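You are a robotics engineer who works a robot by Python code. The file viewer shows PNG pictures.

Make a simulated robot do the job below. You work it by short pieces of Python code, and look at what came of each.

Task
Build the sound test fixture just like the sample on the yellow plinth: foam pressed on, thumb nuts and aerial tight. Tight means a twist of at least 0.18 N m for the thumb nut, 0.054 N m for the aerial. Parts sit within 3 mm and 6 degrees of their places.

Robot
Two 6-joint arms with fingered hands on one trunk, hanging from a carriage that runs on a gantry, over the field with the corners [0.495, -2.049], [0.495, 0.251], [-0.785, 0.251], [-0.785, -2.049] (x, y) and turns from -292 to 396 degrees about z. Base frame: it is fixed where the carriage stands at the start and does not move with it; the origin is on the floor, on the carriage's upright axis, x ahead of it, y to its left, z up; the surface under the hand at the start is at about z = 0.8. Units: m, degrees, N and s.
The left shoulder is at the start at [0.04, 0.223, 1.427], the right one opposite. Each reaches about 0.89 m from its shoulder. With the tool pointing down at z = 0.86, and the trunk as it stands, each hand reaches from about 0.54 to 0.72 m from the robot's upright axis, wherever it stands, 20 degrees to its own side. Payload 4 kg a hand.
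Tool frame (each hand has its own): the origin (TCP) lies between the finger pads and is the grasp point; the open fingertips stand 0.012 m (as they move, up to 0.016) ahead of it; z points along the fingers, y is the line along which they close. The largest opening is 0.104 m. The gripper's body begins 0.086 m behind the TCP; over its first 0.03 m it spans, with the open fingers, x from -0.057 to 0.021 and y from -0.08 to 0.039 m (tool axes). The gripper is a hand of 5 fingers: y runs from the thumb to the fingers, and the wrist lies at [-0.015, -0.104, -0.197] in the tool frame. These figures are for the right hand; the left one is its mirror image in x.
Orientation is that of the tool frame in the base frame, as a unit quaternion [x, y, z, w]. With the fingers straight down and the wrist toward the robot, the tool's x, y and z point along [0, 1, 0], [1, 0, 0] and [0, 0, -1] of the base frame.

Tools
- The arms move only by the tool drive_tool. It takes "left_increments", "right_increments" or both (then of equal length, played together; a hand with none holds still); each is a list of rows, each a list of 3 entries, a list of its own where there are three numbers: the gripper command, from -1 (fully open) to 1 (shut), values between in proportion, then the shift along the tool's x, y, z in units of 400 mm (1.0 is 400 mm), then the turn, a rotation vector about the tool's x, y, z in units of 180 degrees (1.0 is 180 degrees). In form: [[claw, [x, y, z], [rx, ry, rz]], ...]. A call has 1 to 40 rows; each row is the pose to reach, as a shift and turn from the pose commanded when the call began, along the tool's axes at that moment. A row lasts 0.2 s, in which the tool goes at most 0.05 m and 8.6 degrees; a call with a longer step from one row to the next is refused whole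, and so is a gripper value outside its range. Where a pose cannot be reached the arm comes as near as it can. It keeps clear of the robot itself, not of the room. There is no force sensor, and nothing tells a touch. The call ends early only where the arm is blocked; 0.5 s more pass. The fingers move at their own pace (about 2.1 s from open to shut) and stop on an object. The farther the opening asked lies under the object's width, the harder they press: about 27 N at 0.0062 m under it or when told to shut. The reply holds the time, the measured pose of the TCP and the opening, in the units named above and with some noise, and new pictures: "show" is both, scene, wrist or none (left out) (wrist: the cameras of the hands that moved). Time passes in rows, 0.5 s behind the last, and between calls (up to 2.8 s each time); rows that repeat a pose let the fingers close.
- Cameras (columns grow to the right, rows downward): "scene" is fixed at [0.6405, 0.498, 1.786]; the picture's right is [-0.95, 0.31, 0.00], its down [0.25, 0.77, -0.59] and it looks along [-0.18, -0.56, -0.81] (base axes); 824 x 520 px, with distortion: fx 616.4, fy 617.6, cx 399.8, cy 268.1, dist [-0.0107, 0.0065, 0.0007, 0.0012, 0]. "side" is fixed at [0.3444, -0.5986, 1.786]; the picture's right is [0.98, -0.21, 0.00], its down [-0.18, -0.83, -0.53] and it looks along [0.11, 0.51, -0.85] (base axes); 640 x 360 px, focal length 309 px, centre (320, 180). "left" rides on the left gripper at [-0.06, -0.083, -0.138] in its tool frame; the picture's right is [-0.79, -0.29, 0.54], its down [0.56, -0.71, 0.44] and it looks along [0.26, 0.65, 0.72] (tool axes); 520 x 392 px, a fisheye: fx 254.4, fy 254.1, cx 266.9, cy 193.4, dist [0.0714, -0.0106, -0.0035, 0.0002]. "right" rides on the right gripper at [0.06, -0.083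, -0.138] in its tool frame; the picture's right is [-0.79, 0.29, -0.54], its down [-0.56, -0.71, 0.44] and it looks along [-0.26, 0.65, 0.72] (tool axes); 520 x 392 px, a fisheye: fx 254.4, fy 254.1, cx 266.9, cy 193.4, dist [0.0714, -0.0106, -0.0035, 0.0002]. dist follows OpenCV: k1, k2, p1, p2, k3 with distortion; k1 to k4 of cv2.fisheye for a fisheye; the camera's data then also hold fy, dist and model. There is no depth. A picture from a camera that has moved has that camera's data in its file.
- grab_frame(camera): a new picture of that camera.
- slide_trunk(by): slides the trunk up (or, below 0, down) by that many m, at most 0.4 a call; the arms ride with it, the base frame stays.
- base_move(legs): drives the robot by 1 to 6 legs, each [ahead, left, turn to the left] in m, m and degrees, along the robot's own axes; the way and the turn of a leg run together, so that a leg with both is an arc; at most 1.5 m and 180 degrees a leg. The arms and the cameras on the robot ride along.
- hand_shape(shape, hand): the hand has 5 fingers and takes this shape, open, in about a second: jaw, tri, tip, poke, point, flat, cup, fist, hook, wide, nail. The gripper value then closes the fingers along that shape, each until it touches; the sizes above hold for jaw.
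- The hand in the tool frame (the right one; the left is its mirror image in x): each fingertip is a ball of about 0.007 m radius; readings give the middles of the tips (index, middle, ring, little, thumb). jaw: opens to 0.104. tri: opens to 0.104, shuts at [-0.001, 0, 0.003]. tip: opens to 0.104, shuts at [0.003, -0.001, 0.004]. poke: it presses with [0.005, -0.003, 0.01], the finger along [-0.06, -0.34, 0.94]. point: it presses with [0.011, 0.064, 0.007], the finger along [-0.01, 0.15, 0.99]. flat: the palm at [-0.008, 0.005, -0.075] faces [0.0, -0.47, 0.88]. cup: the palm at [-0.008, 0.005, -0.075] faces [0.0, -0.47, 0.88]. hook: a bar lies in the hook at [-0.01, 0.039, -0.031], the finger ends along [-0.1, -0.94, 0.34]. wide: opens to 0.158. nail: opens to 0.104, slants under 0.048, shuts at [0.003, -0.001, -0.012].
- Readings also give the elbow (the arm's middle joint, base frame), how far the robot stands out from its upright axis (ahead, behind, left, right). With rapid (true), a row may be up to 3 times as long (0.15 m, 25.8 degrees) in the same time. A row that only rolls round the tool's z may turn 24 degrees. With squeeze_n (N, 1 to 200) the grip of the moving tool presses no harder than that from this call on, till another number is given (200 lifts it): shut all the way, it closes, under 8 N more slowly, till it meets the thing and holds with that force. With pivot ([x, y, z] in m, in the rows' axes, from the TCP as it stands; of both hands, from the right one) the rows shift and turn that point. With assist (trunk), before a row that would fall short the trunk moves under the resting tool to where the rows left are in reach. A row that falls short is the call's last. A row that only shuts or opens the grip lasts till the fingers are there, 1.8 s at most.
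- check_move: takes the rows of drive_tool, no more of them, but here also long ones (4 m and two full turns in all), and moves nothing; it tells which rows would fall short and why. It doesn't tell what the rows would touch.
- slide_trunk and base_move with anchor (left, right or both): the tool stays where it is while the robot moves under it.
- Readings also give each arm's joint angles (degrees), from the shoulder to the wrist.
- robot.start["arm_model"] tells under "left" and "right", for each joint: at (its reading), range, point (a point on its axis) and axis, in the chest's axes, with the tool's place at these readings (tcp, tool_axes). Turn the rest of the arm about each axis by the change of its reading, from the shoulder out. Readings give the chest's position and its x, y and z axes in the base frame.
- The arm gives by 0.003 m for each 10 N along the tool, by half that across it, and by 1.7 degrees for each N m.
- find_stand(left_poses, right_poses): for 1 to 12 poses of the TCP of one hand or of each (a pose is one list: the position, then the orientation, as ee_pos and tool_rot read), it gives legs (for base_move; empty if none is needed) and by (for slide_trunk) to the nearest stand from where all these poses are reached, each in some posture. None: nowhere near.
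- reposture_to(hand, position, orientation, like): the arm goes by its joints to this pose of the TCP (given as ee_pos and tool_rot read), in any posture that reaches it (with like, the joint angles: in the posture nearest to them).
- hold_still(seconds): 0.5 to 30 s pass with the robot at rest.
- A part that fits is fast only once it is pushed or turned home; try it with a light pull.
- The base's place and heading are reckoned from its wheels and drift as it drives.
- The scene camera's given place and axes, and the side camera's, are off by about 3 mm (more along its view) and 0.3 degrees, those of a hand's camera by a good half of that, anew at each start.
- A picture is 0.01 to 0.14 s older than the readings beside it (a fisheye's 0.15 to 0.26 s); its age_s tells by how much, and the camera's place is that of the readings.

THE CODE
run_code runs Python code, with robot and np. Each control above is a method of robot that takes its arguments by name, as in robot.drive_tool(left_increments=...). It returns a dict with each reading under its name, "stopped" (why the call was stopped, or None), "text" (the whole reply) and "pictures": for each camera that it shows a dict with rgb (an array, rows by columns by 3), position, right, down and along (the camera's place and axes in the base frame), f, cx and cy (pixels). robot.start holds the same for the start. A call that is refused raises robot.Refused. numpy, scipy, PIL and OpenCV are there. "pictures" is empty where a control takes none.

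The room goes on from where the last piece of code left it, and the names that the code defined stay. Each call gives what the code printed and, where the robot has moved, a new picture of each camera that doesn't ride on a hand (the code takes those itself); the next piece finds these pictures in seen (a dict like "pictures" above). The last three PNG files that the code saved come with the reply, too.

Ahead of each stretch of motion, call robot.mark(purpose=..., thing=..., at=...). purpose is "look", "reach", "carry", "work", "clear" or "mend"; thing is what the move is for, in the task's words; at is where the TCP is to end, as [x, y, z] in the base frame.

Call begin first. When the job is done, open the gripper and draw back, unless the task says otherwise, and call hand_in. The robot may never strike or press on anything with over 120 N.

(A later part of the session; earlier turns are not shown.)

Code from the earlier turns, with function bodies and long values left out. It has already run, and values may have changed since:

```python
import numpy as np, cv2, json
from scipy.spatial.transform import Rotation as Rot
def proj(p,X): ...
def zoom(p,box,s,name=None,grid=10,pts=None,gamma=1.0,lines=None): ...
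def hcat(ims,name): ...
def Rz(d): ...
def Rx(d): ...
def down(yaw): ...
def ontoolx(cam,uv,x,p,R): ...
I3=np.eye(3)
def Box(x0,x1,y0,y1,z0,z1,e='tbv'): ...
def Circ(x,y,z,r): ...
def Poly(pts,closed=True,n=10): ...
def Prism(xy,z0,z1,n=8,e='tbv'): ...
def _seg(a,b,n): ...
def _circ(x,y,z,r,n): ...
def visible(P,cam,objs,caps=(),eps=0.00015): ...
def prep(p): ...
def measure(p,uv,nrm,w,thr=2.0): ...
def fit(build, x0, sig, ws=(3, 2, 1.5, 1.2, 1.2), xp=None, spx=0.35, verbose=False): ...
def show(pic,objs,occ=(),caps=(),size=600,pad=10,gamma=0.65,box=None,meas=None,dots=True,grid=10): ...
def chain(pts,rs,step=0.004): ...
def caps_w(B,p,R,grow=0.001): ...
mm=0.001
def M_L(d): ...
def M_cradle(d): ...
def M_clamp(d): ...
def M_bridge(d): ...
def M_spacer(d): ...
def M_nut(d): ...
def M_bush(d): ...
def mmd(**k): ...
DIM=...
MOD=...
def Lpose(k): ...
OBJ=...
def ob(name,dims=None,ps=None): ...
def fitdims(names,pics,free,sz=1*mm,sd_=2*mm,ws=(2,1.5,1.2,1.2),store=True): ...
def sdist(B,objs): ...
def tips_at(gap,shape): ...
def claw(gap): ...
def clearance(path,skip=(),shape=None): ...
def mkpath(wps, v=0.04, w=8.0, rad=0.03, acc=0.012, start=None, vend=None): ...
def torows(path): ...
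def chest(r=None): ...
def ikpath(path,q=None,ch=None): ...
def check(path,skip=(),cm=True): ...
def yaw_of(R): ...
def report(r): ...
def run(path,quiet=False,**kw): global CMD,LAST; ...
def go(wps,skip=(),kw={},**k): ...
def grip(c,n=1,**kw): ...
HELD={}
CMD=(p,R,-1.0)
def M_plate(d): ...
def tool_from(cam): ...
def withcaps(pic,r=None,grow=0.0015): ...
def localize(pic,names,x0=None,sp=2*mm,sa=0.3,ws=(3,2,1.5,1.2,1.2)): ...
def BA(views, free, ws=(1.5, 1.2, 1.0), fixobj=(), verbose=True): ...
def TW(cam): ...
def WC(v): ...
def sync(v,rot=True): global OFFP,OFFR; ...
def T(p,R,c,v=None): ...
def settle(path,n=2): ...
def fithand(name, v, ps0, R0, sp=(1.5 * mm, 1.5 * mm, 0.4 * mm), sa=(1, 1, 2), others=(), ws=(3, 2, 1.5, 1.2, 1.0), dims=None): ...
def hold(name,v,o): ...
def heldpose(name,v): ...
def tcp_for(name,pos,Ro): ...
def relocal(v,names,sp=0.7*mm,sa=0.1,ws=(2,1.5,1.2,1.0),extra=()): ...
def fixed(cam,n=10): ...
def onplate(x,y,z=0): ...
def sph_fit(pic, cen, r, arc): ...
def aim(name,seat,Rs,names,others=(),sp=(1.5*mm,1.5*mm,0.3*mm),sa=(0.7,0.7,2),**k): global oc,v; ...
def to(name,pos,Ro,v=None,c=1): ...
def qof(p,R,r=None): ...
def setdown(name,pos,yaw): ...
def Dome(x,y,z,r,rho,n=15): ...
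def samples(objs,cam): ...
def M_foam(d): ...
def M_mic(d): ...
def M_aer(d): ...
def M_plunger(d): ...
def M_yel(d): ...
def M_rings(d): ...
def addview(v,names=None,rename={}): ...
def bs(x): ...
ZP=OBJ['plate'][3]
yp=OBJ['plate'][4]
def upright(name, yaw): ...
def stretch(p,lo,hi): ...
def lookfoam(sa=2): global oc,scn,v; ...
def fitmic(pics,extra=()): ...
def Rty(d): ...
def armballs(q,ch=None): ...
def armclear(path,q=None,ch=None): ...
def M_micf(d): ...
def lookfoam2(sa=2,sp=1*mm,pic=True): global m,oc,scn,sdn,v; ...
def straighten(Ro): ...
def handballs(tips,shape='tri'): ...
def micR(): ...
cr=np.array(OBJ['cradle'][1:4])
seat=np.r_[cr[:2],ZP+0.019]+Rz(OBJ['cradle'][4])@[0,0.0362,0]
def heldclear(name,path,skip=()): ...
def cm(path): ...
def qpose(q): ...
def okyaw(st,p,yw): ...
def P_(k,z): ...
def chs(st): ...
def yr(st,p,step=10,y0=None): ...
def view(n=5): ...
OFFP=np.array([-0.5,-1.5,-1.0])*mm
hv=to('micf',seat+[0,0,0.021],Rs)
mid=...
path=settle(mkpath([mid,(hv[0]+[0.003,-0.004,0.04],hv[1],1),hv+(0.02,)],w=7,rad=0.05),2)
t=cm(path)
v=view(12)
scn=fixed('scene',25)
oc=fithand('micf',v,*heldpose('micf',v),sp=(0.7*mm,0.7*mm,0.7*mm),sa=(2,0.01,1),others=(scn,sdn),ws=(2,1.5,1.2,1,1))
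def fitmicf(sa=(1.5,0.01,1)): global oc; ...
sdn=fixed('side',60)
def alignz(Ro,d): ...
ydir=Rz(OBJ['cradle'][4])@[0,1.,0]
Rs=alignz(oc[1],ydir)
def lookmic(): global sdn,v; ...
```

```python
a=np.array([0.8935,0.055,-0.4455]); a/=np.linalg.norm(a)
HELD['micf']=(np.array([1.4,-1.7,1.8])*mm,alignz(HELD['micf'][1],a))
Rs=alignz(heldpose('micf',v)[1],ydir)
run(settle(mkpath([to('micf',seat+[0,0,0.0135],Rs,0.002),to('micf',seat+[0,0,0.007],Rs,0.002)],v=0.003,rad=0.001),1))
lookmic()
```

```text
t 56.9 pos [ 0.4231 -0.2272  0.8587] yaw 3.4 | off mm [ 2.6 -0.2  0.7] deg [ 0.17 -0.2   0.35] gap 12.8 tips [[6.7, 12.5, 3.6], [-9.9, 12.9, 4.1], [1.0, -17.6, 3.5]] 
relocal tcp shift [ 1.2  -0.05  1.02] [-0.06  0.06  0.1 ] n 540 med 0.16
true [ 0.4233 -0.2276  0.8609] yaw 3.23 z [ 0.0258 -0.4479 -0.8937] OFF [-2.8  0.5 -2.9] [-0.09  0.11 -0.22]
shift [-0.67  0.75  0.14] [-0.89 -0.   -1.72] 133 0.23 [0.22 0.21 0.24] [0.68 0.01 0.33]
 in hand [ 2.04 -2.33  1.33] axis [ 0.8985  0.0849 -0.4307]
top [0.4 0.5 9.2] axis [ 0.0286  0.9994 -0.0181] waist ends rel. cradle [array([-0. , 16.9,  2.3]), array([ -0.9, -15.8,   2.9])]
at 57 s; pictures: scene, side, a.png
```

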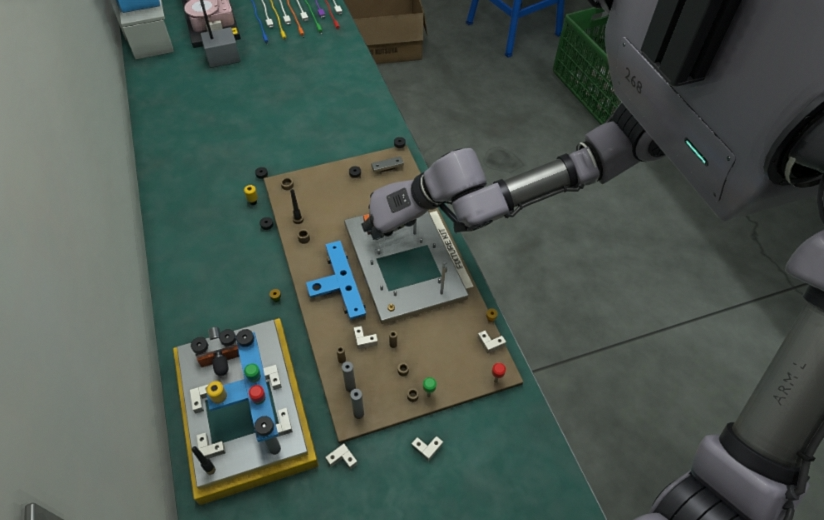

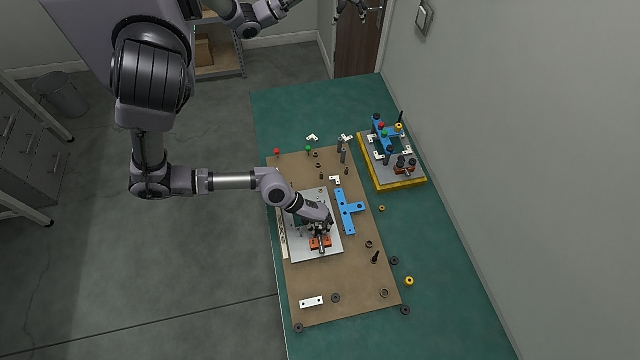

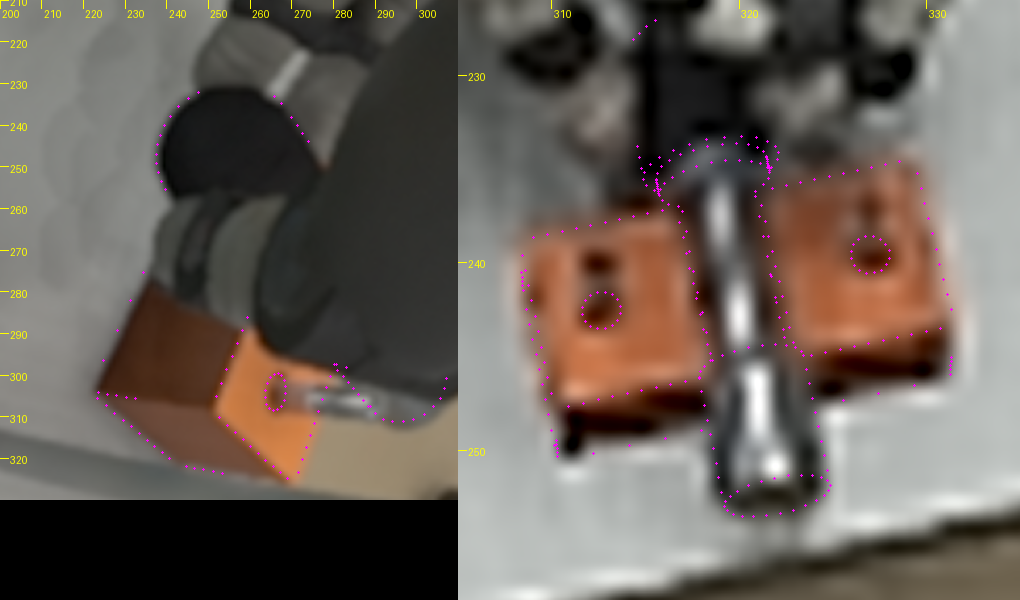

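```python
v=view(30); relocal(v,['plate','bridge','nut4','clamp','bush2','L1'],sp=1.5*mm,sa=0.15,ws=(4,3,2,1.5,1.2,1)); v['caps']=caps_w(handballs(v['tips']),v['p'],v['R'],0.0)
def fitmicf(sa=(1.5,0.01,1)):
    global oc
    pr=M_micf({}); p0,R0=heldpose('micf',v); occ=[ob('cradle'),ob('plate')]
    def mk(x,a=slice(None)): return (pr[a],Rot.from_rotvec(np.radians(x[3:])).as_matrix()@R0,p0+x[:3])
    x,inf=fit(lambda x:[(v['c'],[mk(x)],occ,v['caps']),(sdn,[mk(x,slice(2,None))],occ+[mk(x,slice(0,1))],v['caps'])],np.zeros(6),[1*mm]*3+list(sa),(2,1.5,1.2,1,1))
    oc=mk(x); print('shift',(x[:3]*1e3).round(2),x[3:].round(2),inf['n'],round(inf['med'],2),(inf['sd'][:3]*1e3).round(2),inf['sd'][3:].round(2)); hold('micf',v,oc)
    print('top',((oc[2]-seat)*1e3).round(1),'axis',oc[1][:,2],'waist ends rel. cradle',[((oc[2]-s*oc[1][:,2]-cr)*1e3).round(1) for s in(0.0198,0.0525)])
fitmicf((2,0.01,1))
show(v['c'],[oc,ob('cradle')],caps=v['caps'],size=900,box=(215,220,330,335),gamma=0.55).save('a.png')
```

```text
relocal tcp shift [ 1.2  -0.05  1.01] [-0.06  0.06  0.1 ] n 541 med 0.16
shift [ 0.43 -0.59 -0.58] [-1.75 -0.   -1.35] 144 0.23 [0.2  0.16 0.2 ] [0.21 0.01 0.2 ]
 in hand [ 1.75 -1.93  2.12] axis [ 0.9093  0.1082 -0.4019]
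top [ 0.9 -0.1  8.6] axis [ 0.0521  0.9975 -0.0487] waist ends rel. cradle [array([-0. , 16.3,  2.3]), array([ -1.7, -16.3,   3.9])]
at 57 s; pictures: a.png
```

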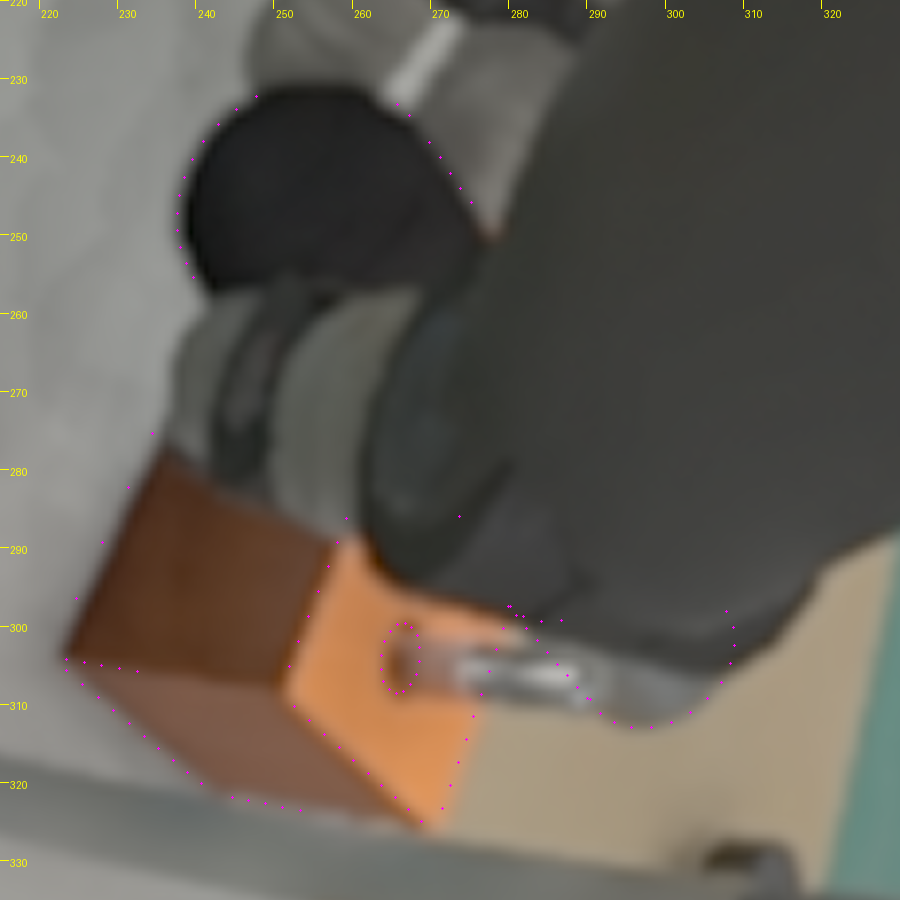

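```python
def pivot(cmd,pt,Rw,d=(0,0,0)): return (pt+Rw@(cmd[0]-pt)+d,Rw@cmd[1],cmd[2])
pv=cr+[0,0.016,0]+OFFP
w1=pivot(CMD,pv,Rz(2.2),(-0.0003,-0.0003,0.0005)); w2=(w1[0]+[0,0,-0.004],w1[1],1)
run(settle(mkpath([w1,w2],v=0.002,w=1.5,rad=0.0005),1))
lookmic()
```

```text
t 58.0 pos [ 0.4213 -0.2289  0.8569] yaw 5.1 | off mm [ 1.9 -1.7  2.4] deg [ 0.31 -0.11 -0.12] gap 12.8 tips [[6.7, 12.5, 3.6], [-9.9, 12.9, 4.1], [0.0, -15.9, 2.7]] 
relocal tcp shift [1.03 0.17 0.38] [-0.04 -0.05 -0.07] n 528 med 0.16
true [ 0.4214 -0.2276  0.8578] yaw 5.09 z [ 0.0407 -0.446  -0.8941] OFF [-2.   0.4 -3.2] [-0.15  0.13  0.13]
shift [ 0.66 -0.19 -0.27] [ 1.25 -0.   -0.2 ] 128 0.18 [0.2  0.15 0.19] [0.23 0.01 0.19]
 in hand [ 1.65 -1.28  2.47] axis [ 0.8999  0.1117 -0.4215]
top [-0.3 -0.4  5.1] axis [ 0.0232  0.9994 -0.026 ] waist ends rel. cradle [array([-0.7, 16. , -1.6]), array([ -1.4, -16.6,  -0.7])]
at 58 s; pictures: scene, side, a.png
```

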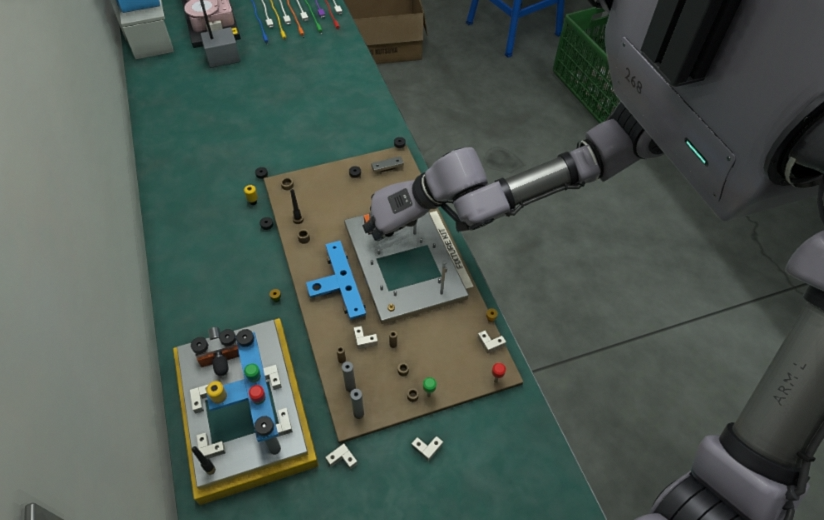

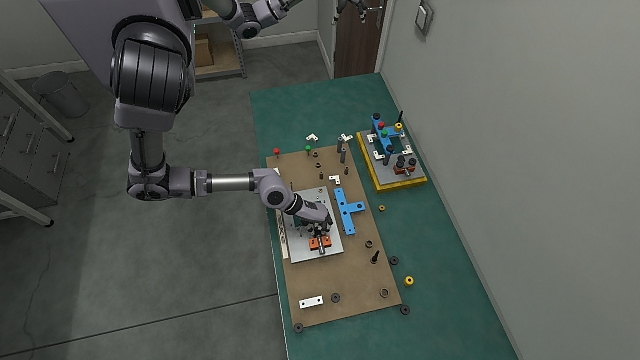

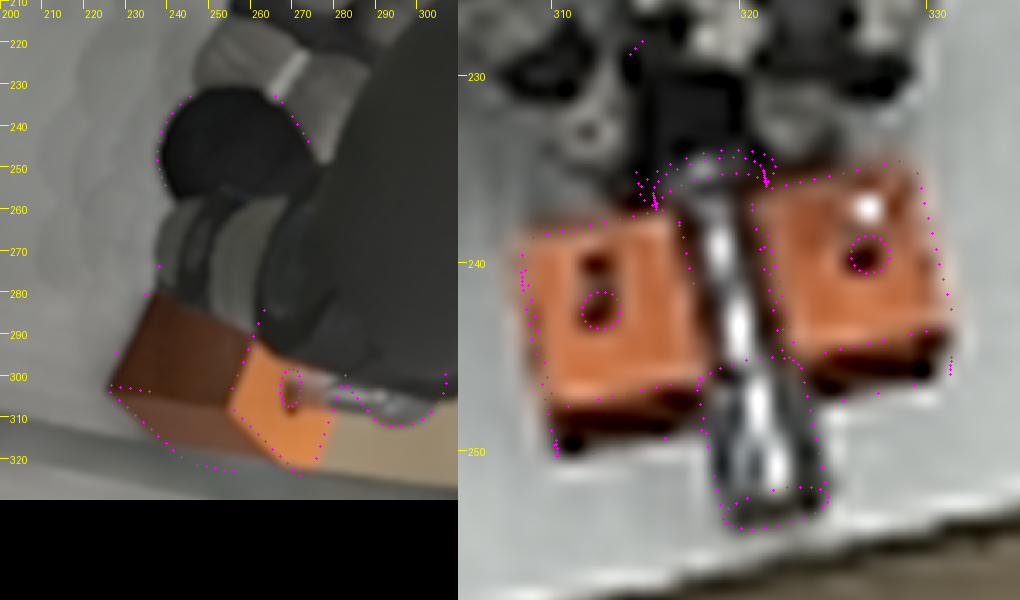

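```python
w1=pivot(CMD,cr+OFFP,Rx(1.0)@Rz(0.5),(0.0005,0,-0.0058))
run(settle(mkpath([w1],v=0.002,w=1.5),1))
lookmic()
```

```text
t 59.0 pos [ 0.4206 -0.2279  0.8517] yaw 5.5 | off mm [ 1.  -0.7  2.4] deg [ 0.39 -0.04 -0.21] gap 12.7 tips [[6.7, 12.5, 3.6], [-9.9, 12.9, 4.1], [0.0, -15.9, 2.7]] 
relocal tcp shift [0.97 1.01 0.44] [ 0.01 -0.43  0.26] n 524 med 0.16
true [ 0.421  -0.2272  0.8524] yaw 5.54 z [ 0.0458 -0.4337 -0.8999] OFF [-1.4 -0.1 -3.1] [0.08 0.23 0.18]
shift [-0.11 -0.27  0.22] [-0.3   0.    1.21] 119 0.23 [0.22 0.16 0.21] [0.29 0.01 0.21]
 in hand [ 1.31 -1.42  2.38] axis [ 0.904   0.0907 -0.4178]
top [-0.9 -0.2 -0. ] axis [-0.0057  0.9998 -0.0178] waist ends rel. cradle [array([-0.7, 16.2, -6.9]), array([ -0.5, -16.5,  -6.3])]
at 59 s; pictures: scene, side, a.png
```

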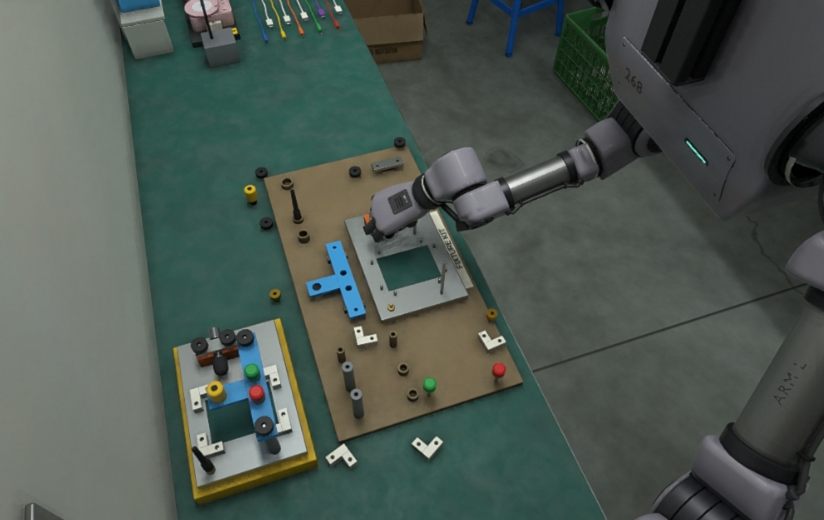

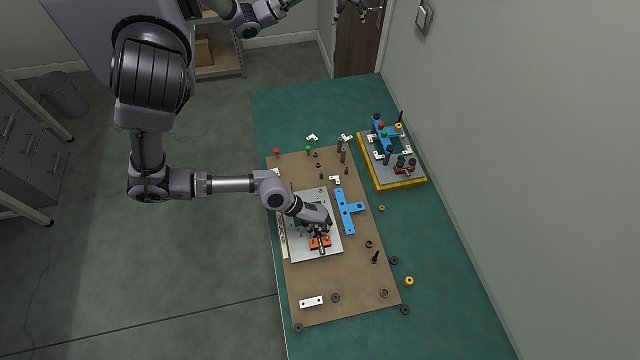

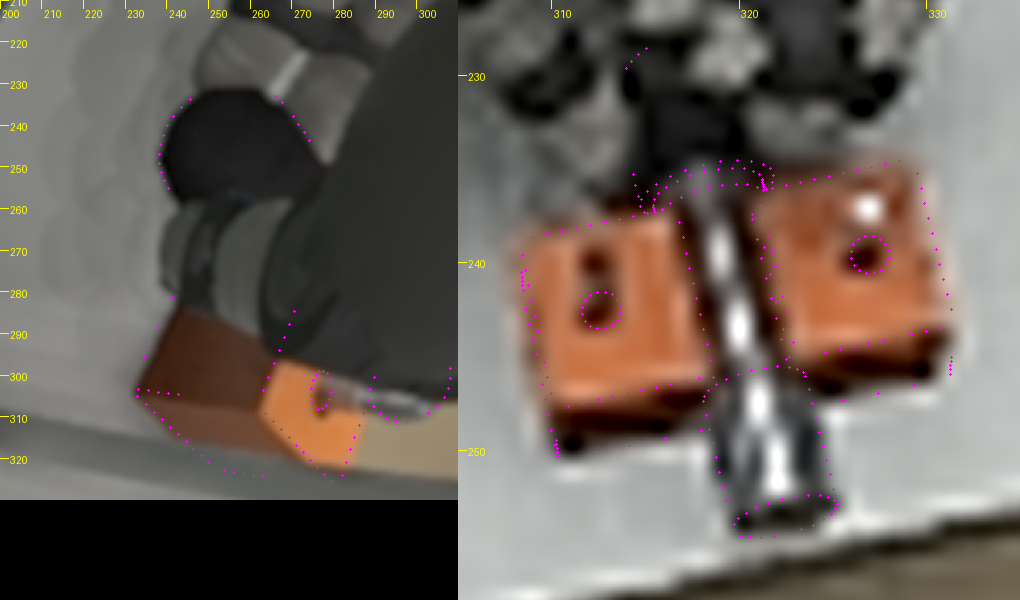

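```python
def M_micl(d):
    return [Box(-0.0116,0.0116,0.0194,0.046,-0.0116,0.0116,e=''),Box(-0.0095,0.0095,0.0163,0.0194,-0.0095,0.0095,e=''),Box(-0.0063,0.0063,-0.0163,0.0163,-0.0063,0.0063,e=''),Box(-0.009,0.009,-0.039,-0.0163,-0.009,0.009,e=''),Circ(0,0,-0.005,0.001)]
MOD['micl']=M_micl; DIM['micl']={}
robot.mark(purpose='clear',thing='microphone with foam',at=(CMD[0]+[0,0.01,0.06]).tolist())
grip(claw(0.036)); del HELD['micf'],OBJ['micf']; OBJ['micl']=['micl',cr[0]-0.0005,cr[1],ZP+0.019,0]
o=OBJ['clamp']; pg=np.array([o[1],o[2],o[3]+0.0005]); Rg=down(o[4])
OFFP=np.array([-1,-0.5,-1.5])*mm; OFFR=I3
robot.mark(purpose='reach',thing='clamp bar',at=pg.tolist())
path=settle(mkpath([(CMD[0]+[0.002,0.004,0.06],CMD[1],claw(0.036)),(np.array([0.405,-0.31,0.915]),down(2)@Rty(-12),claw(0.06)),T(pg+[0,0,0.022],Rg,claw(0.084))],rad=0.03),2)
t=cm(path); print(len(path),t,ikpath(path),clearance(path[1:])); assert t.startswith('every')
run(path)
v=view(12); relocal(v,['plate','nut3','nut4','ringm','ringa','aer','ringy','nut1','nut2','yel'],sp=1.5*mm,sa=0.15,ws=(4,3,2,1.5,1.2,1)); sync(v)
scn=fixed('scene',25); sdn=fixed('side',25); v['c']['caps']=v['caps']; scn['caps']=v['caps']; sdn['caps']=v['caps']
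fitdims(['clamp'],[v['c'],scn],['a','b','h','hr'],sd_=0.7*mm)
hcat([show(v['c'],[ob('clamp')],caps=v['caps'],size=600,pad=15),zoom(scn,(355,185,415,240),11,gamma=0.7)],'a.png')
```

```text
t 60.6 pos [ 0.4206 -0.2295  0.8494] yaw 5.7 | off mm [ 1.  -2.3  0.1] deg [ 0.31 -0.08 -0.03] gap 35.9 tips [[7.7, 24.3, 5.0], [-10.3, 25.1, 3.6], [-0.4, -26.4, 3.6]] 
13 every row is in reach {'err': np.float64(0.0), 'marg': [18.0, 6.0, 23.0, 134.0, 65.0, 134.0], 'step': 15.0, 'qend': [-47.0, 50.0, 97.0, 24.0, -11.0, 26.0]} {'plate': np.float64(7.0), 'micl': np.float64(7.9), 'clamp': np.float64(14.9)}
t 63.5 pos [ 0.3567 -0.4287  0.8534] yaw 0.3 | off mm [ 1.7 -0.6  2.5] deg [-0.16 -0.32 -0.2 ] gap 84.3 tips [[9.7, 48.2, 3.9], [-10.0, 49.3, 4.7], [0.6, -49.9, 3.3]] 
relocal tcp shift [ 1.15 -0.38  0.27] [-0.01 -0.09  0.02] n 505 med 0.19
true [ 0.3567 -0.4265  0.8545] yaw 0.29 z [ 0.0025 -0.002  -1.    ] OFF [-1.6 -1.5 -3.7] [0.12 0.14 0.23]
clamp n 174 med 0.18 {'a': '34.0±0.1', 'b': '11.0±0.1', 'h': '6.7±0.3', 'hr': '3.4±0.1'}
   clamp [ 0.3561 -0.4277  0.8299  0.058 ]
at 64 s; pictures: scene, side, a.png
```

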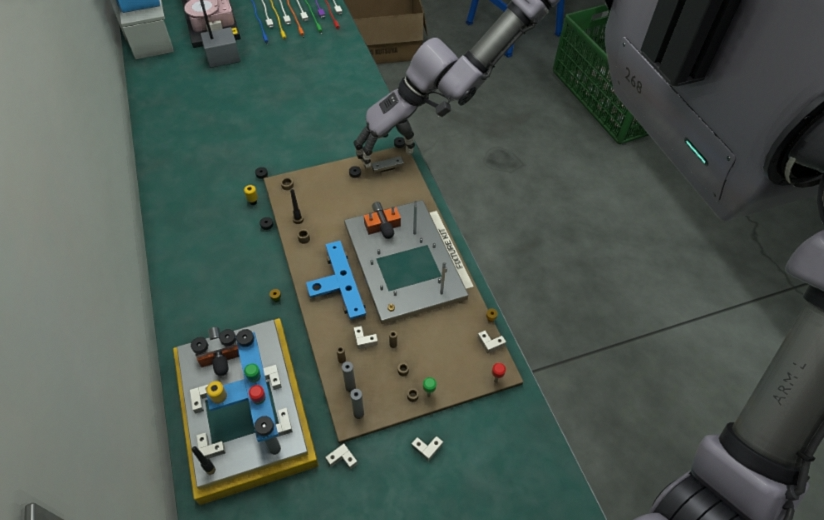

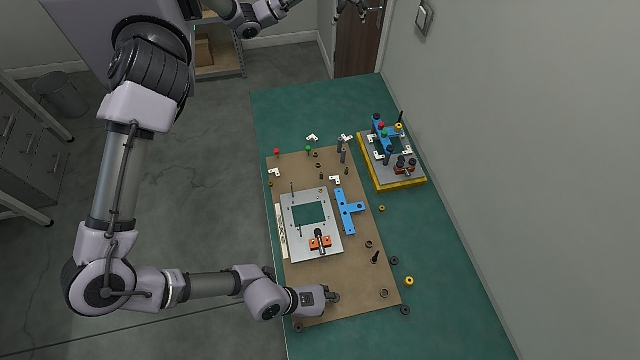

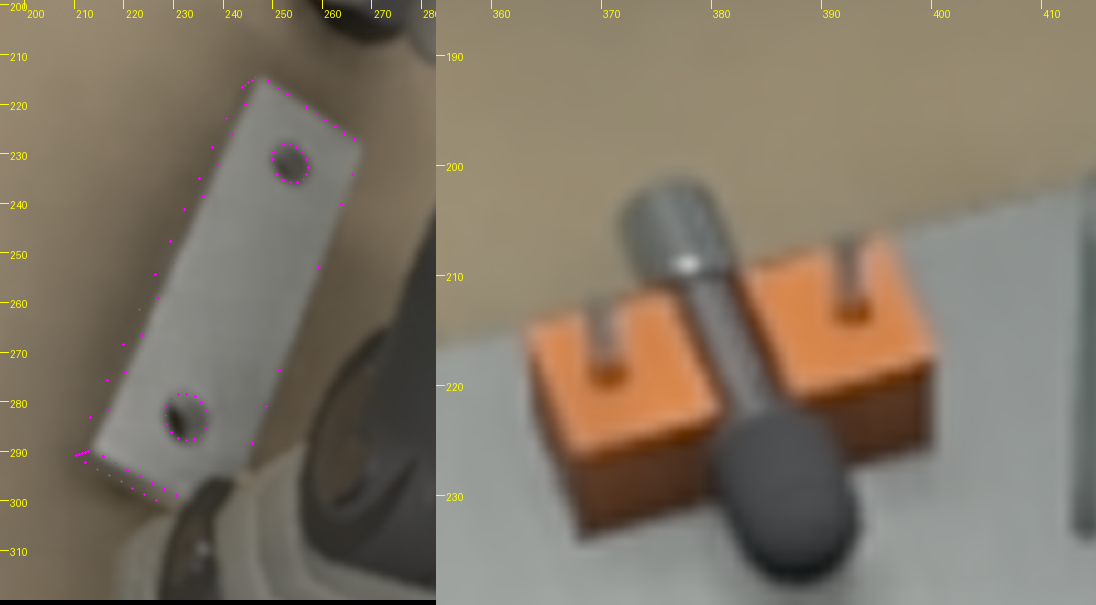

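```python
def loc(names,n=8,sp=1.5*mm):
    global v
    v=view(n); relocal(v,[k for k in names if k in OBJ and k not in HELD],sp=sp,sa=0.15,ws=(4,3,2,1.5,1.2,1)); sync(v); v['caps']=caps_w(handballs(v['tips']),v['p'],v['R'],0.0005); return v
def approach(pg,Rg,gap,names,tol=1.2,vv=0.012):
    run(settle(mkpath([T(pg,Rg,claw(gap))],v=vv,acc=0.006),1)); loc(names); e=(v['p']-pg)*1e3; print('error',e.round(1))
    if np.abs(e).max()>tol:
        run([T(pg,Rg,claw(gap))]*2); loc(names); print('error',((v['p']-pg)*1e3).round(1))
LMs=['plate','nut3','nut4','ringm','ringa','aer','ringy','nut1','nut2','yel']
o=OBJ['clamp']; pg=np.array([o[1],o[2],o[3]+0.0004]); Rg=down(o[4])
approach(pg,Rg,0.080,LMs)
grip(1,n=3,squeeze_n=12); loc(LMs)
oc=fithand('clamp',v,np.array(o[1:4]),Rz(o[4]),sa=(2,1,2)); hold('clamp',v,oc)
show(v['c'],[oc],caps=v['caps'],size=600,pad=20).save('a.png')
```

```text
t 64.8 pos [ 0.3577 -0.4305  0.8293] yaw 0.4 | off mm [ 3.3 -1.2  2.7] deg [-0.04  0.1   0.12] gap 79.9 tips [[10.0, 46.2, 4.4], [-9.6, 46.9, 4.0], [-0.4, -48.2, 2.8]] 
relocal tcp shift [ 1.12  1.39 -0.45] [-0.04  0.04  0.05] n 451 med 0.21
true [ 0.3564 -0.4295  0.8294] yaw 0.32 z [-0.0041  0.0032 -1.    ] OFF [-2.   0.3 -2.8] [-0.07 -0.09 -0.03]
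error [ 0.3 -1.8 -0.9]
t 65.6 pos [ 0.3567 -0.4283  0.8286] yaw 0.0 | off mm [ 2.6 -0.8  1.1] deg [-0.01  0.01 -0.03] gap 80.4 tips [[10.0, 46.2, 4.4], [-9.6, 46.9, 4.0], [-0.4, -48.2, 2.8]] 
relocal tcp shift [ 0.21  1.36 -0.06] [-0.02 -0.03 -0.04] n 441 med 0.20
true [ 0.3556 -0.4263  0.8294] yaw -0.15 z [ 0.0021 -0.0001 -1.    ] OFF [-1.5 -1.2 -1.9] [-0.06  0.03  0.18]
error [-0.4  1.5 -0.9]
t 67.5 pos [ 0.3567 -0.4282  0.8286] yaw 0.0 | off mm [ 2.6 -0.7  1.1] deg [-0.01  0.01 -0.03] gap 63.5 tips [[7.9, 38.7, 3.7], [-9.7, 38.5, 3.7], [0.2, -38.6, 3.3]] 
relocal tcp shift [1.23 0.94 0.43] [-0.07  0.04 -0.03] n 462 med 0.21
true [ 0.3567 -0.4266  0.8299] yaw -0.07 z [ 0.002   0.0007 -1.    ] OFF [-2.6 -0.9 -2.4] [-0.11  0.02  0.09]
clamp shift [-0.19 -0.25  0.05] rot [-0.17 -0.14 -0.17] n 52 med 0.15 sd [0.22 0.16 0.36] [0.84 0.37 0.2 ]
 in hand [-1.4  -0.8  -0.08] axis [ 0.0036 -0.0005 -1.    ]
at 68 s; pictures: scene, side, a.png
```

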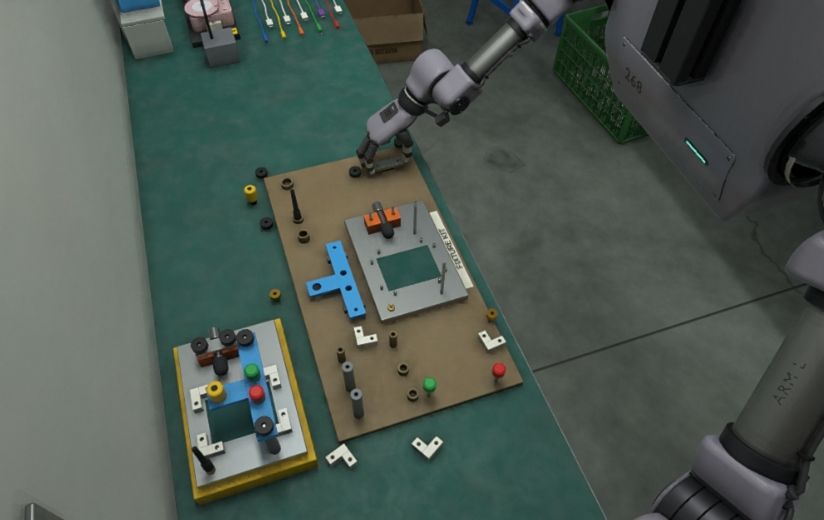

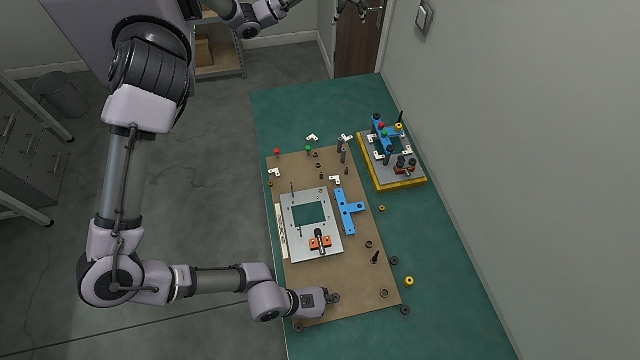

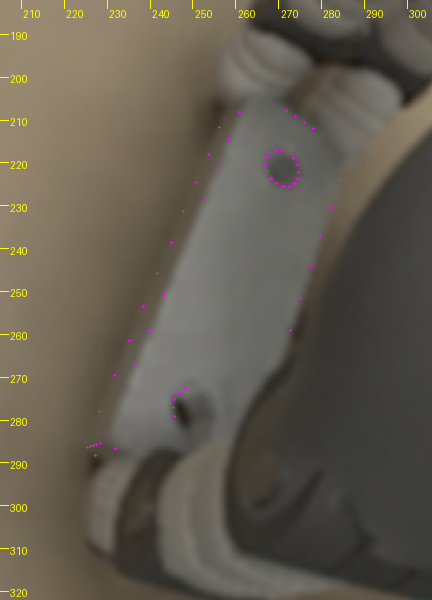

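```python
D=DIM['plate']; seat=onplate(D['sx'],D['sy'],DIM['cradle']['h']+DIM['clamp']['h']); Rs=Rz(yp); ENG=D['sh']-DIM['cradle']['h']
OFFP=np.array([-1.7,-0.8,-1.8])*mm; OFFR=I3
robot.mark(purpose='carry',thing='clamp bar',at=tcp_for('clamp',seat,Rs)[0].tolist())
hv=to('clamp',seat+[0,0,ENG+0.004],Rs)
path=settle(mkpath([(CMD[0]+[0.003,0.01,0.06],CMD[1],1),(hv[0]+[-0.003,-0.02,0.006],hv[1],1),hv+(0.01,)],rad=0.04),2)
t=cm(path); print(len(path),t,ikpath(path),clearance(path),heldclear('clamp',path)); assert t.startswith('every')
run(path)
def aim(name,seat,Rs,names,others=('scene',),sp=(1*mm,1*mm,0.3*mm),sa=(0.7,0.7,2),pic=None,ws=(2.5,1.5,1.2,1.0),n=12,**k):
    global oc,scn,sdn
    loc(names,n); oth=[]
    if 'scene' in others: scn=fixed('scene',25); oth.append(scn)
    if 'side' in others: sdn=fixed('side',25); oth.append(sdn)
    oc=fithand(name,v,*heldpose(name,v),sp=sp,sa=sa,others=oth,ws=ws,**k); hold(name,v,oc)
    print(' part - seat mm',((oc[2]-seat)*1e3).round(2),'rot',np.degrees(Rot.from_matrix(oc[1]@Rs.T).as_rotvec()).round(2))
    if pic is not None:
        ex=[ob(k) for k in pic]; uv=proj(v['c'],samples([oc],v['c']['position'])[0]); b=(*(uv.min(0)-22).astype(int),*(uv.max(0)+22).astype(int))
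        ims=[show(v['c'],[oc]+ex,caps=v['caps'],size=560,box=b,grid=20)]
        for q in oth:
            uv=proj(q,samples([oc],q['position'])[0]); b=(*(uv.min(0)-9).astype(int),*(uv.max(0)+9).astype(int)); ims.append(show(q,[oc]+ex,caps=v['caps'],size=440,box=b))
        hcat(ims,'a.png')
LMp=['plate','bridge','L1','bush2','ringy','ringa','aer','nut2','nut4','nut3','tube1','tube2']
aim('clamp',seat,Rs,LMp,pic=['plate'])
```

```text
12 every row is in reach {'err': np.float64(0.0), 'marg': [13.0, 34.0, 27.0, 135.0, 70.0, 114.0], 'step': 25.0, 'qend': [-34.0, 23.0, 117.0, 11.0, -45.0, 14.0]} {'plate': np.float64(5.8), 'stat': np.float64(11.1), 'nut3': np.float64(15.0)} {'plate': 4.3, 'stat': 15.5, 'micl': 18.8}
t 70.0 pos [ 0.4208 -0.2645  0.8862] yaw 0.5 | off mm [ 1.7 -2.1  1.8] deg [ 0.28 -0.35  0.36] gap 64.1 tips [[7.9, 38.7, 3.7], [-9.7, 38.5, 3.7], [0.2, -38.6, 3.3]] 
relocal tcp shift [ 1.95  0.75 -0.65] [-0.06  0.    0.19] n 814 med 0.13
true [ 0.4215 -0.2635  0.8867] yaw 0.39 z [ 0.0048  0.0067 -1.    ] OFF [-2.4  1.1 -2.4] [-0.17  0.31 -0.27]
clamp shift [-0.17  0.17  0.13] rot [ 0.26 -0.29 -0.45] n 114 med 0.21 sd [0.13 0.1  0.18] [0.56 0.29 0.17]
 in hand [-1.23 -0.97 -0.21] axis [-0.0007 -0.0055 -1.    ]
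 part - seat mm [ 0.55 -1.72 23.56] rot [ 0.43 -0.59 -0.18]
at 70 s; pictures: scene, side, a.png
```

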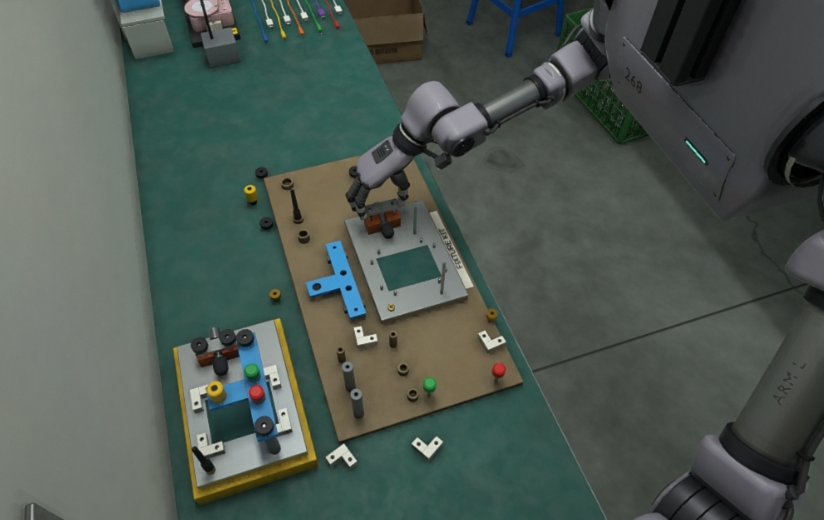

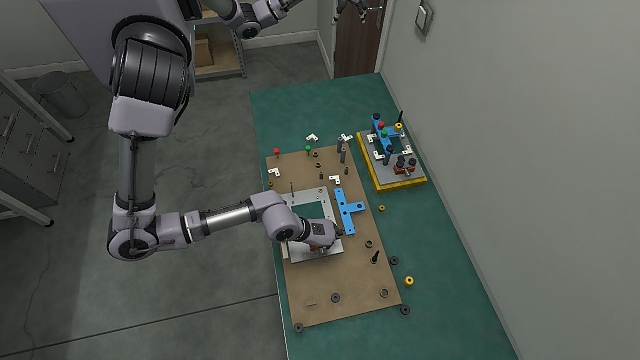

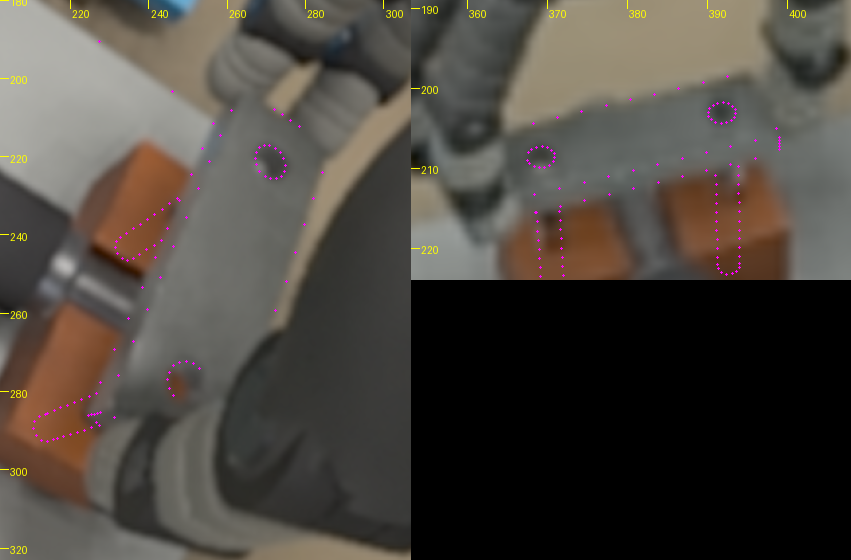

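```python
NL=[]
def nudge(name,pos,Rs,g=0.85,n=2,vv=0.002,then=None):
    w=to(name,pos,Rs); d=w[0]-CMD[0]; d[:2]*=g; w=(CMD[0]+d,w[1],1); NL.append((d.copy(),v['p'].copy()))
    wps=[w]+([] if then is None else [(w[0]+then,w[1],1)])
    run(settle(mkpath(wps,v=vv,w=2,rad=0.0005),n))
nudge('clamp',seat+[0,0,ENG+0.0015],Rs)
aim('clamp',seat,Rs,LMp)
```

```text
t 70.9 pos [ 0.4208 -0.2616  0.8841] yaw 0.5 | off mm [ 2.2 -0.7  2.9] deg [ 0.22 -0.3   0.18] gap 64.1 tips [[7.9, 38.7, 3.7], [-9.7, 38.5, 3.7], [0.2, -38.6, 3.3]] 
relocal tcp shift [ 0.7  -0.13  1.16] [-0.01 -0.07  0.05] n 800 med 0.14
true [ 0.4206 -0.2609  0.8835] yaw 0.38 z [-0.0058  0.001  -1.    ] OFF [-1.9 -0.  -2.3] [-0.27  0.29 -0.08]
clamp shift [0.08 0.02 0.03] rot [ 0.52 -0.07  0.01] n 122 med 0.24 sd [0.12 0.09 0.18] [0.55 0.29 0.17]
 in hand [-1.21 -0.89 -0.24] axis [-0.0098 -0.0068 -0.9999]
 part - seat mm [-0.33  0.9  20.34] rot [ 0.62 -0.06 -0.19]
at 71 s; pictures: scene, side
```

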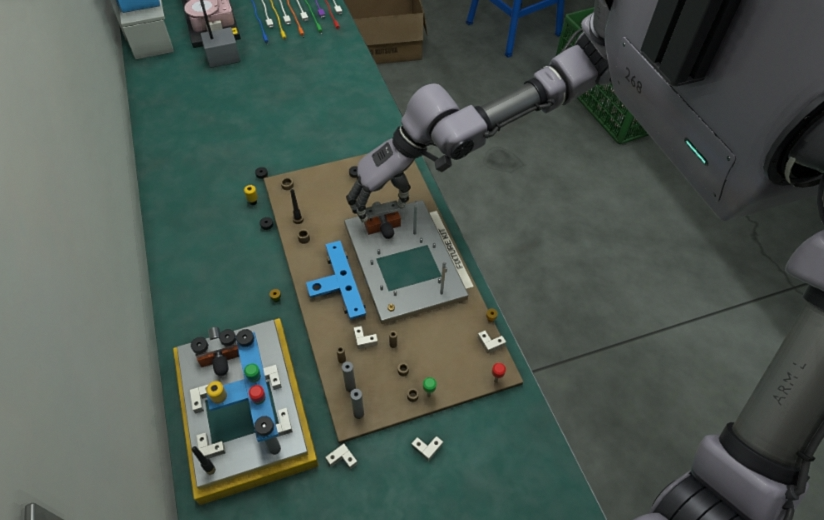

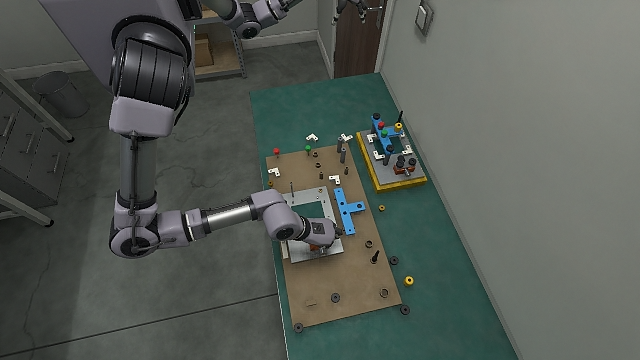

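```python
nudge('clamp',seat+[0,0,ENG+0.0008],Rs,g=0.75,n=1,then=[0,0,-0.0045])
aim('clamp',seat,Rs,LMp,sp=(1*mm,1*mm,1*mm),sa=(2,2,2))
```

```text
t 71.8 pos [ 0.4214 -0.2637  0.8786] yaw 0.5 | off mm [ 2.5 -2.1  2.6] deg [ 0.11 -0.12 -0.01] gap 64.1 tips [[7.9, 38.7, 3.7], [-9.7, 38.5, 3.7], [0.2, -38.6, 3.3]] 
relocal tcp shift [0.43 0.58 0.44] [-0.06 -0.01  0.02] n 807 med 0.14
true [ 0.4213 -0.2624  0.8794] yaw 0.42 z [-0.0104 -0.0125 -0.9999] OFF [-2.4  0.8 -3.4] [-0.12  0.09  0.07]
clamp shift [ 1.04 -0.42 -1.52] rot [ 1.26  0.12 -0.24] n 111 med 0.25 sd [0.17 0.14 0.29] [0.85 0.36 0.23]
 in hand [-1.62  0.16  1.27] axis [-0.0318 -0.005  -0.9995]
 part - seat mm [ 1.47 -1.08 14.81] rot [ 1.11  0.33 -0.39]
at 72 s; pictures: scene, side
```

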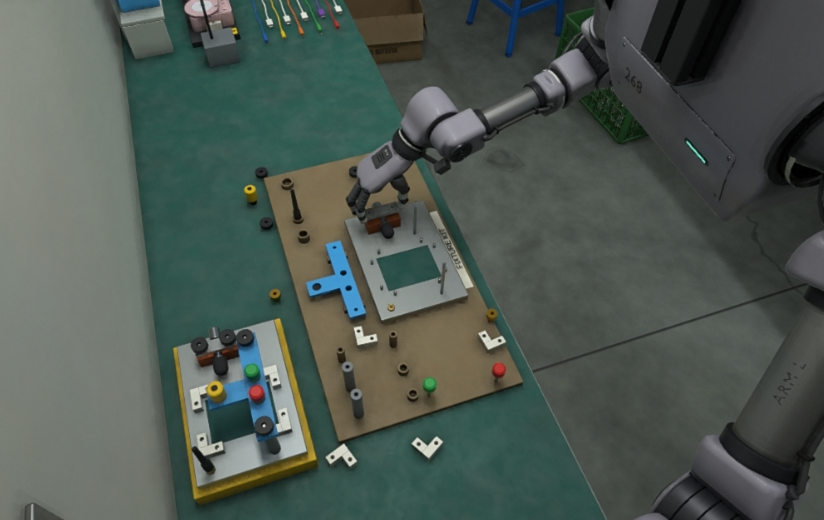

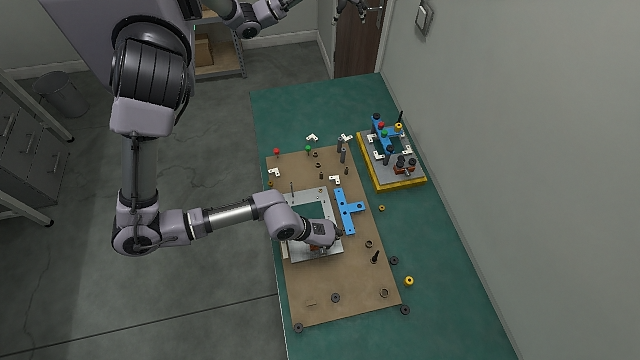

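```python
HELD['clamp']=(np.array([-1.21,-0.89,-0.24])*mm,HELD['clamp'][1])
run(mkpath([(CMD[0]+[-0.0003,0.0003,-0.0152],CMD[1],1)],v=0.006,acc=0.003))
aim('clamp',seat,Rs,LMp,sp=(0.5*mm,0.5*mm,0.5*mm),sa=(1,1,1),pic=['plate'])
```

```text
t 72.9 pos [ 0.4217 -0.2634  0.8645] yaw 0.3 | off mm [ 3.1 -2.1  3.7] deg [ 0.11 -0.44 -0.17] gap 60.9 tips [[9.6, 36.1, 3.9], [-10.2, 36.8, 4.0], [1.5, -37.2, 4.0]] 
relocal tcp shift [ 1.09  0.14 -0.12] [0.18 0.16 0.1 ] n 787 med 0.15
true [ 0.4208 -0.2622  0.8656] yaw 0.37 z [-0.0099 -0.0126 -0.9999] OFF [-2.2  0.9 -4.7] [-0.11  0.12  0.12]
clamp shift [ 0.46 -0.12  0.14] rot [0.11 1.34 1.18] n 61 med 0.57 sd [0.25 0.18 0.37] [0.9  0.64 0.31]
 in hand [-1.33 -0.43 -0.38] axis [-0.0336  0.0188 -0.9993]
 part - seat mm [ 0.34 -0.56  2.58] rot [1.2  1.65 0.73]
at 73 s; pictures: scene, side, a.png
```

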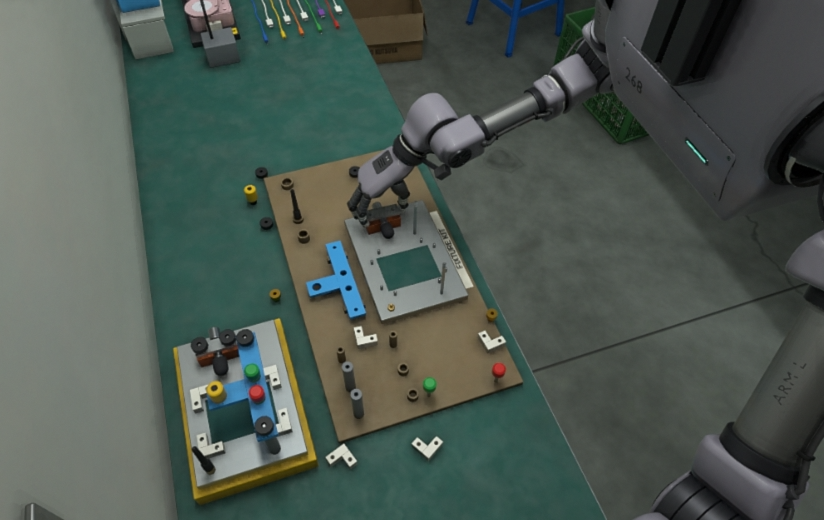

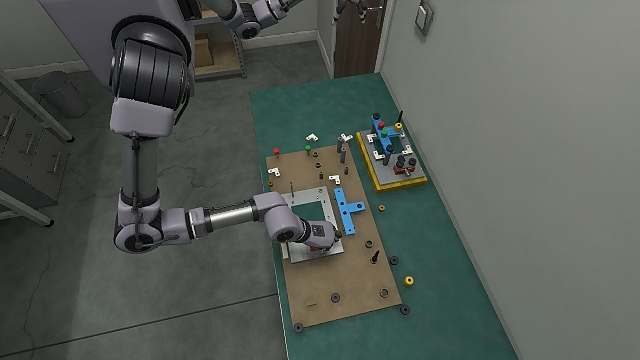

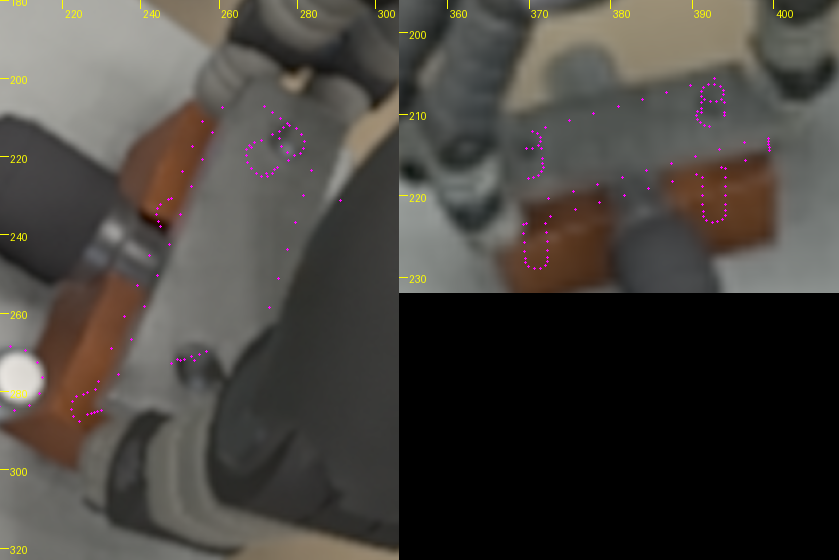

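```python
loc(LMp,30); scn=fixed('scene',40); sdn=fixed('side',30)
best=None
for dz in(5,8,11,14):
    o_=fithand('clamp',v,seat+[0,0,dz*mm],Rs,sp=(0.5*mm,0.5*mm,2*mm),sa=(5,5,1),others=(scn,),ws=(3,2,1.5,1.2,1)); print('  ->',((o_[2]-seat)*1e3).round(1))
hcat([zoom(v['c'],(215,185,305,305),7.5,gamma=0.75),zoom(scn,(355,195,410,240),13,gamma=0.7)],'a.png')
```

```text
relocal tcp shift [ 1.1   0.14 -0.13] [0.18 0.16 0.1 ] n 786 med 0.15
true [ 0.4208 -0.2622  0.8656] yaw 0.37 z [-0.0099 -0.0126 -0.9999] OFF [-2.2  0.9 -4.7] [-0.11  0.12  0.11]
clamp shift [0.33 0.24 3.99] rot [-8.15 -3.89  1.03] n 86 med 0.21 sd [0.18 0.14 0.27] [1.18 0.5  0.21]
  -> [0.3 0.2 9. ]
clamp shift [0.28 0.25 1.05] rot [-7.87 -3.83  0.96] n 84 med 0.19 sd [0.18 0.14 0.27] [1.2 0.5 0.2]
  -> [0.3 0.2 9.1]
clamp shift [ 1.02  0.56 -1.15] rot [-3.5  -0.34 -1.32] n 86 med 0.26 sd [0.17 0.14 0.29] [1.07 0.42 0.2 ]
  -> [1.  0.6 9.8]
clamp shift [ 0.52  0.4  -4.56] rot [-5.8  -2.42  0.02] n 80 med 0.21 sd [0.19 0.14 0.29] [1.19 0.5  0.28]
  -> [0.5 0.4 9.4]
at 73 s; pictures: a.png
```

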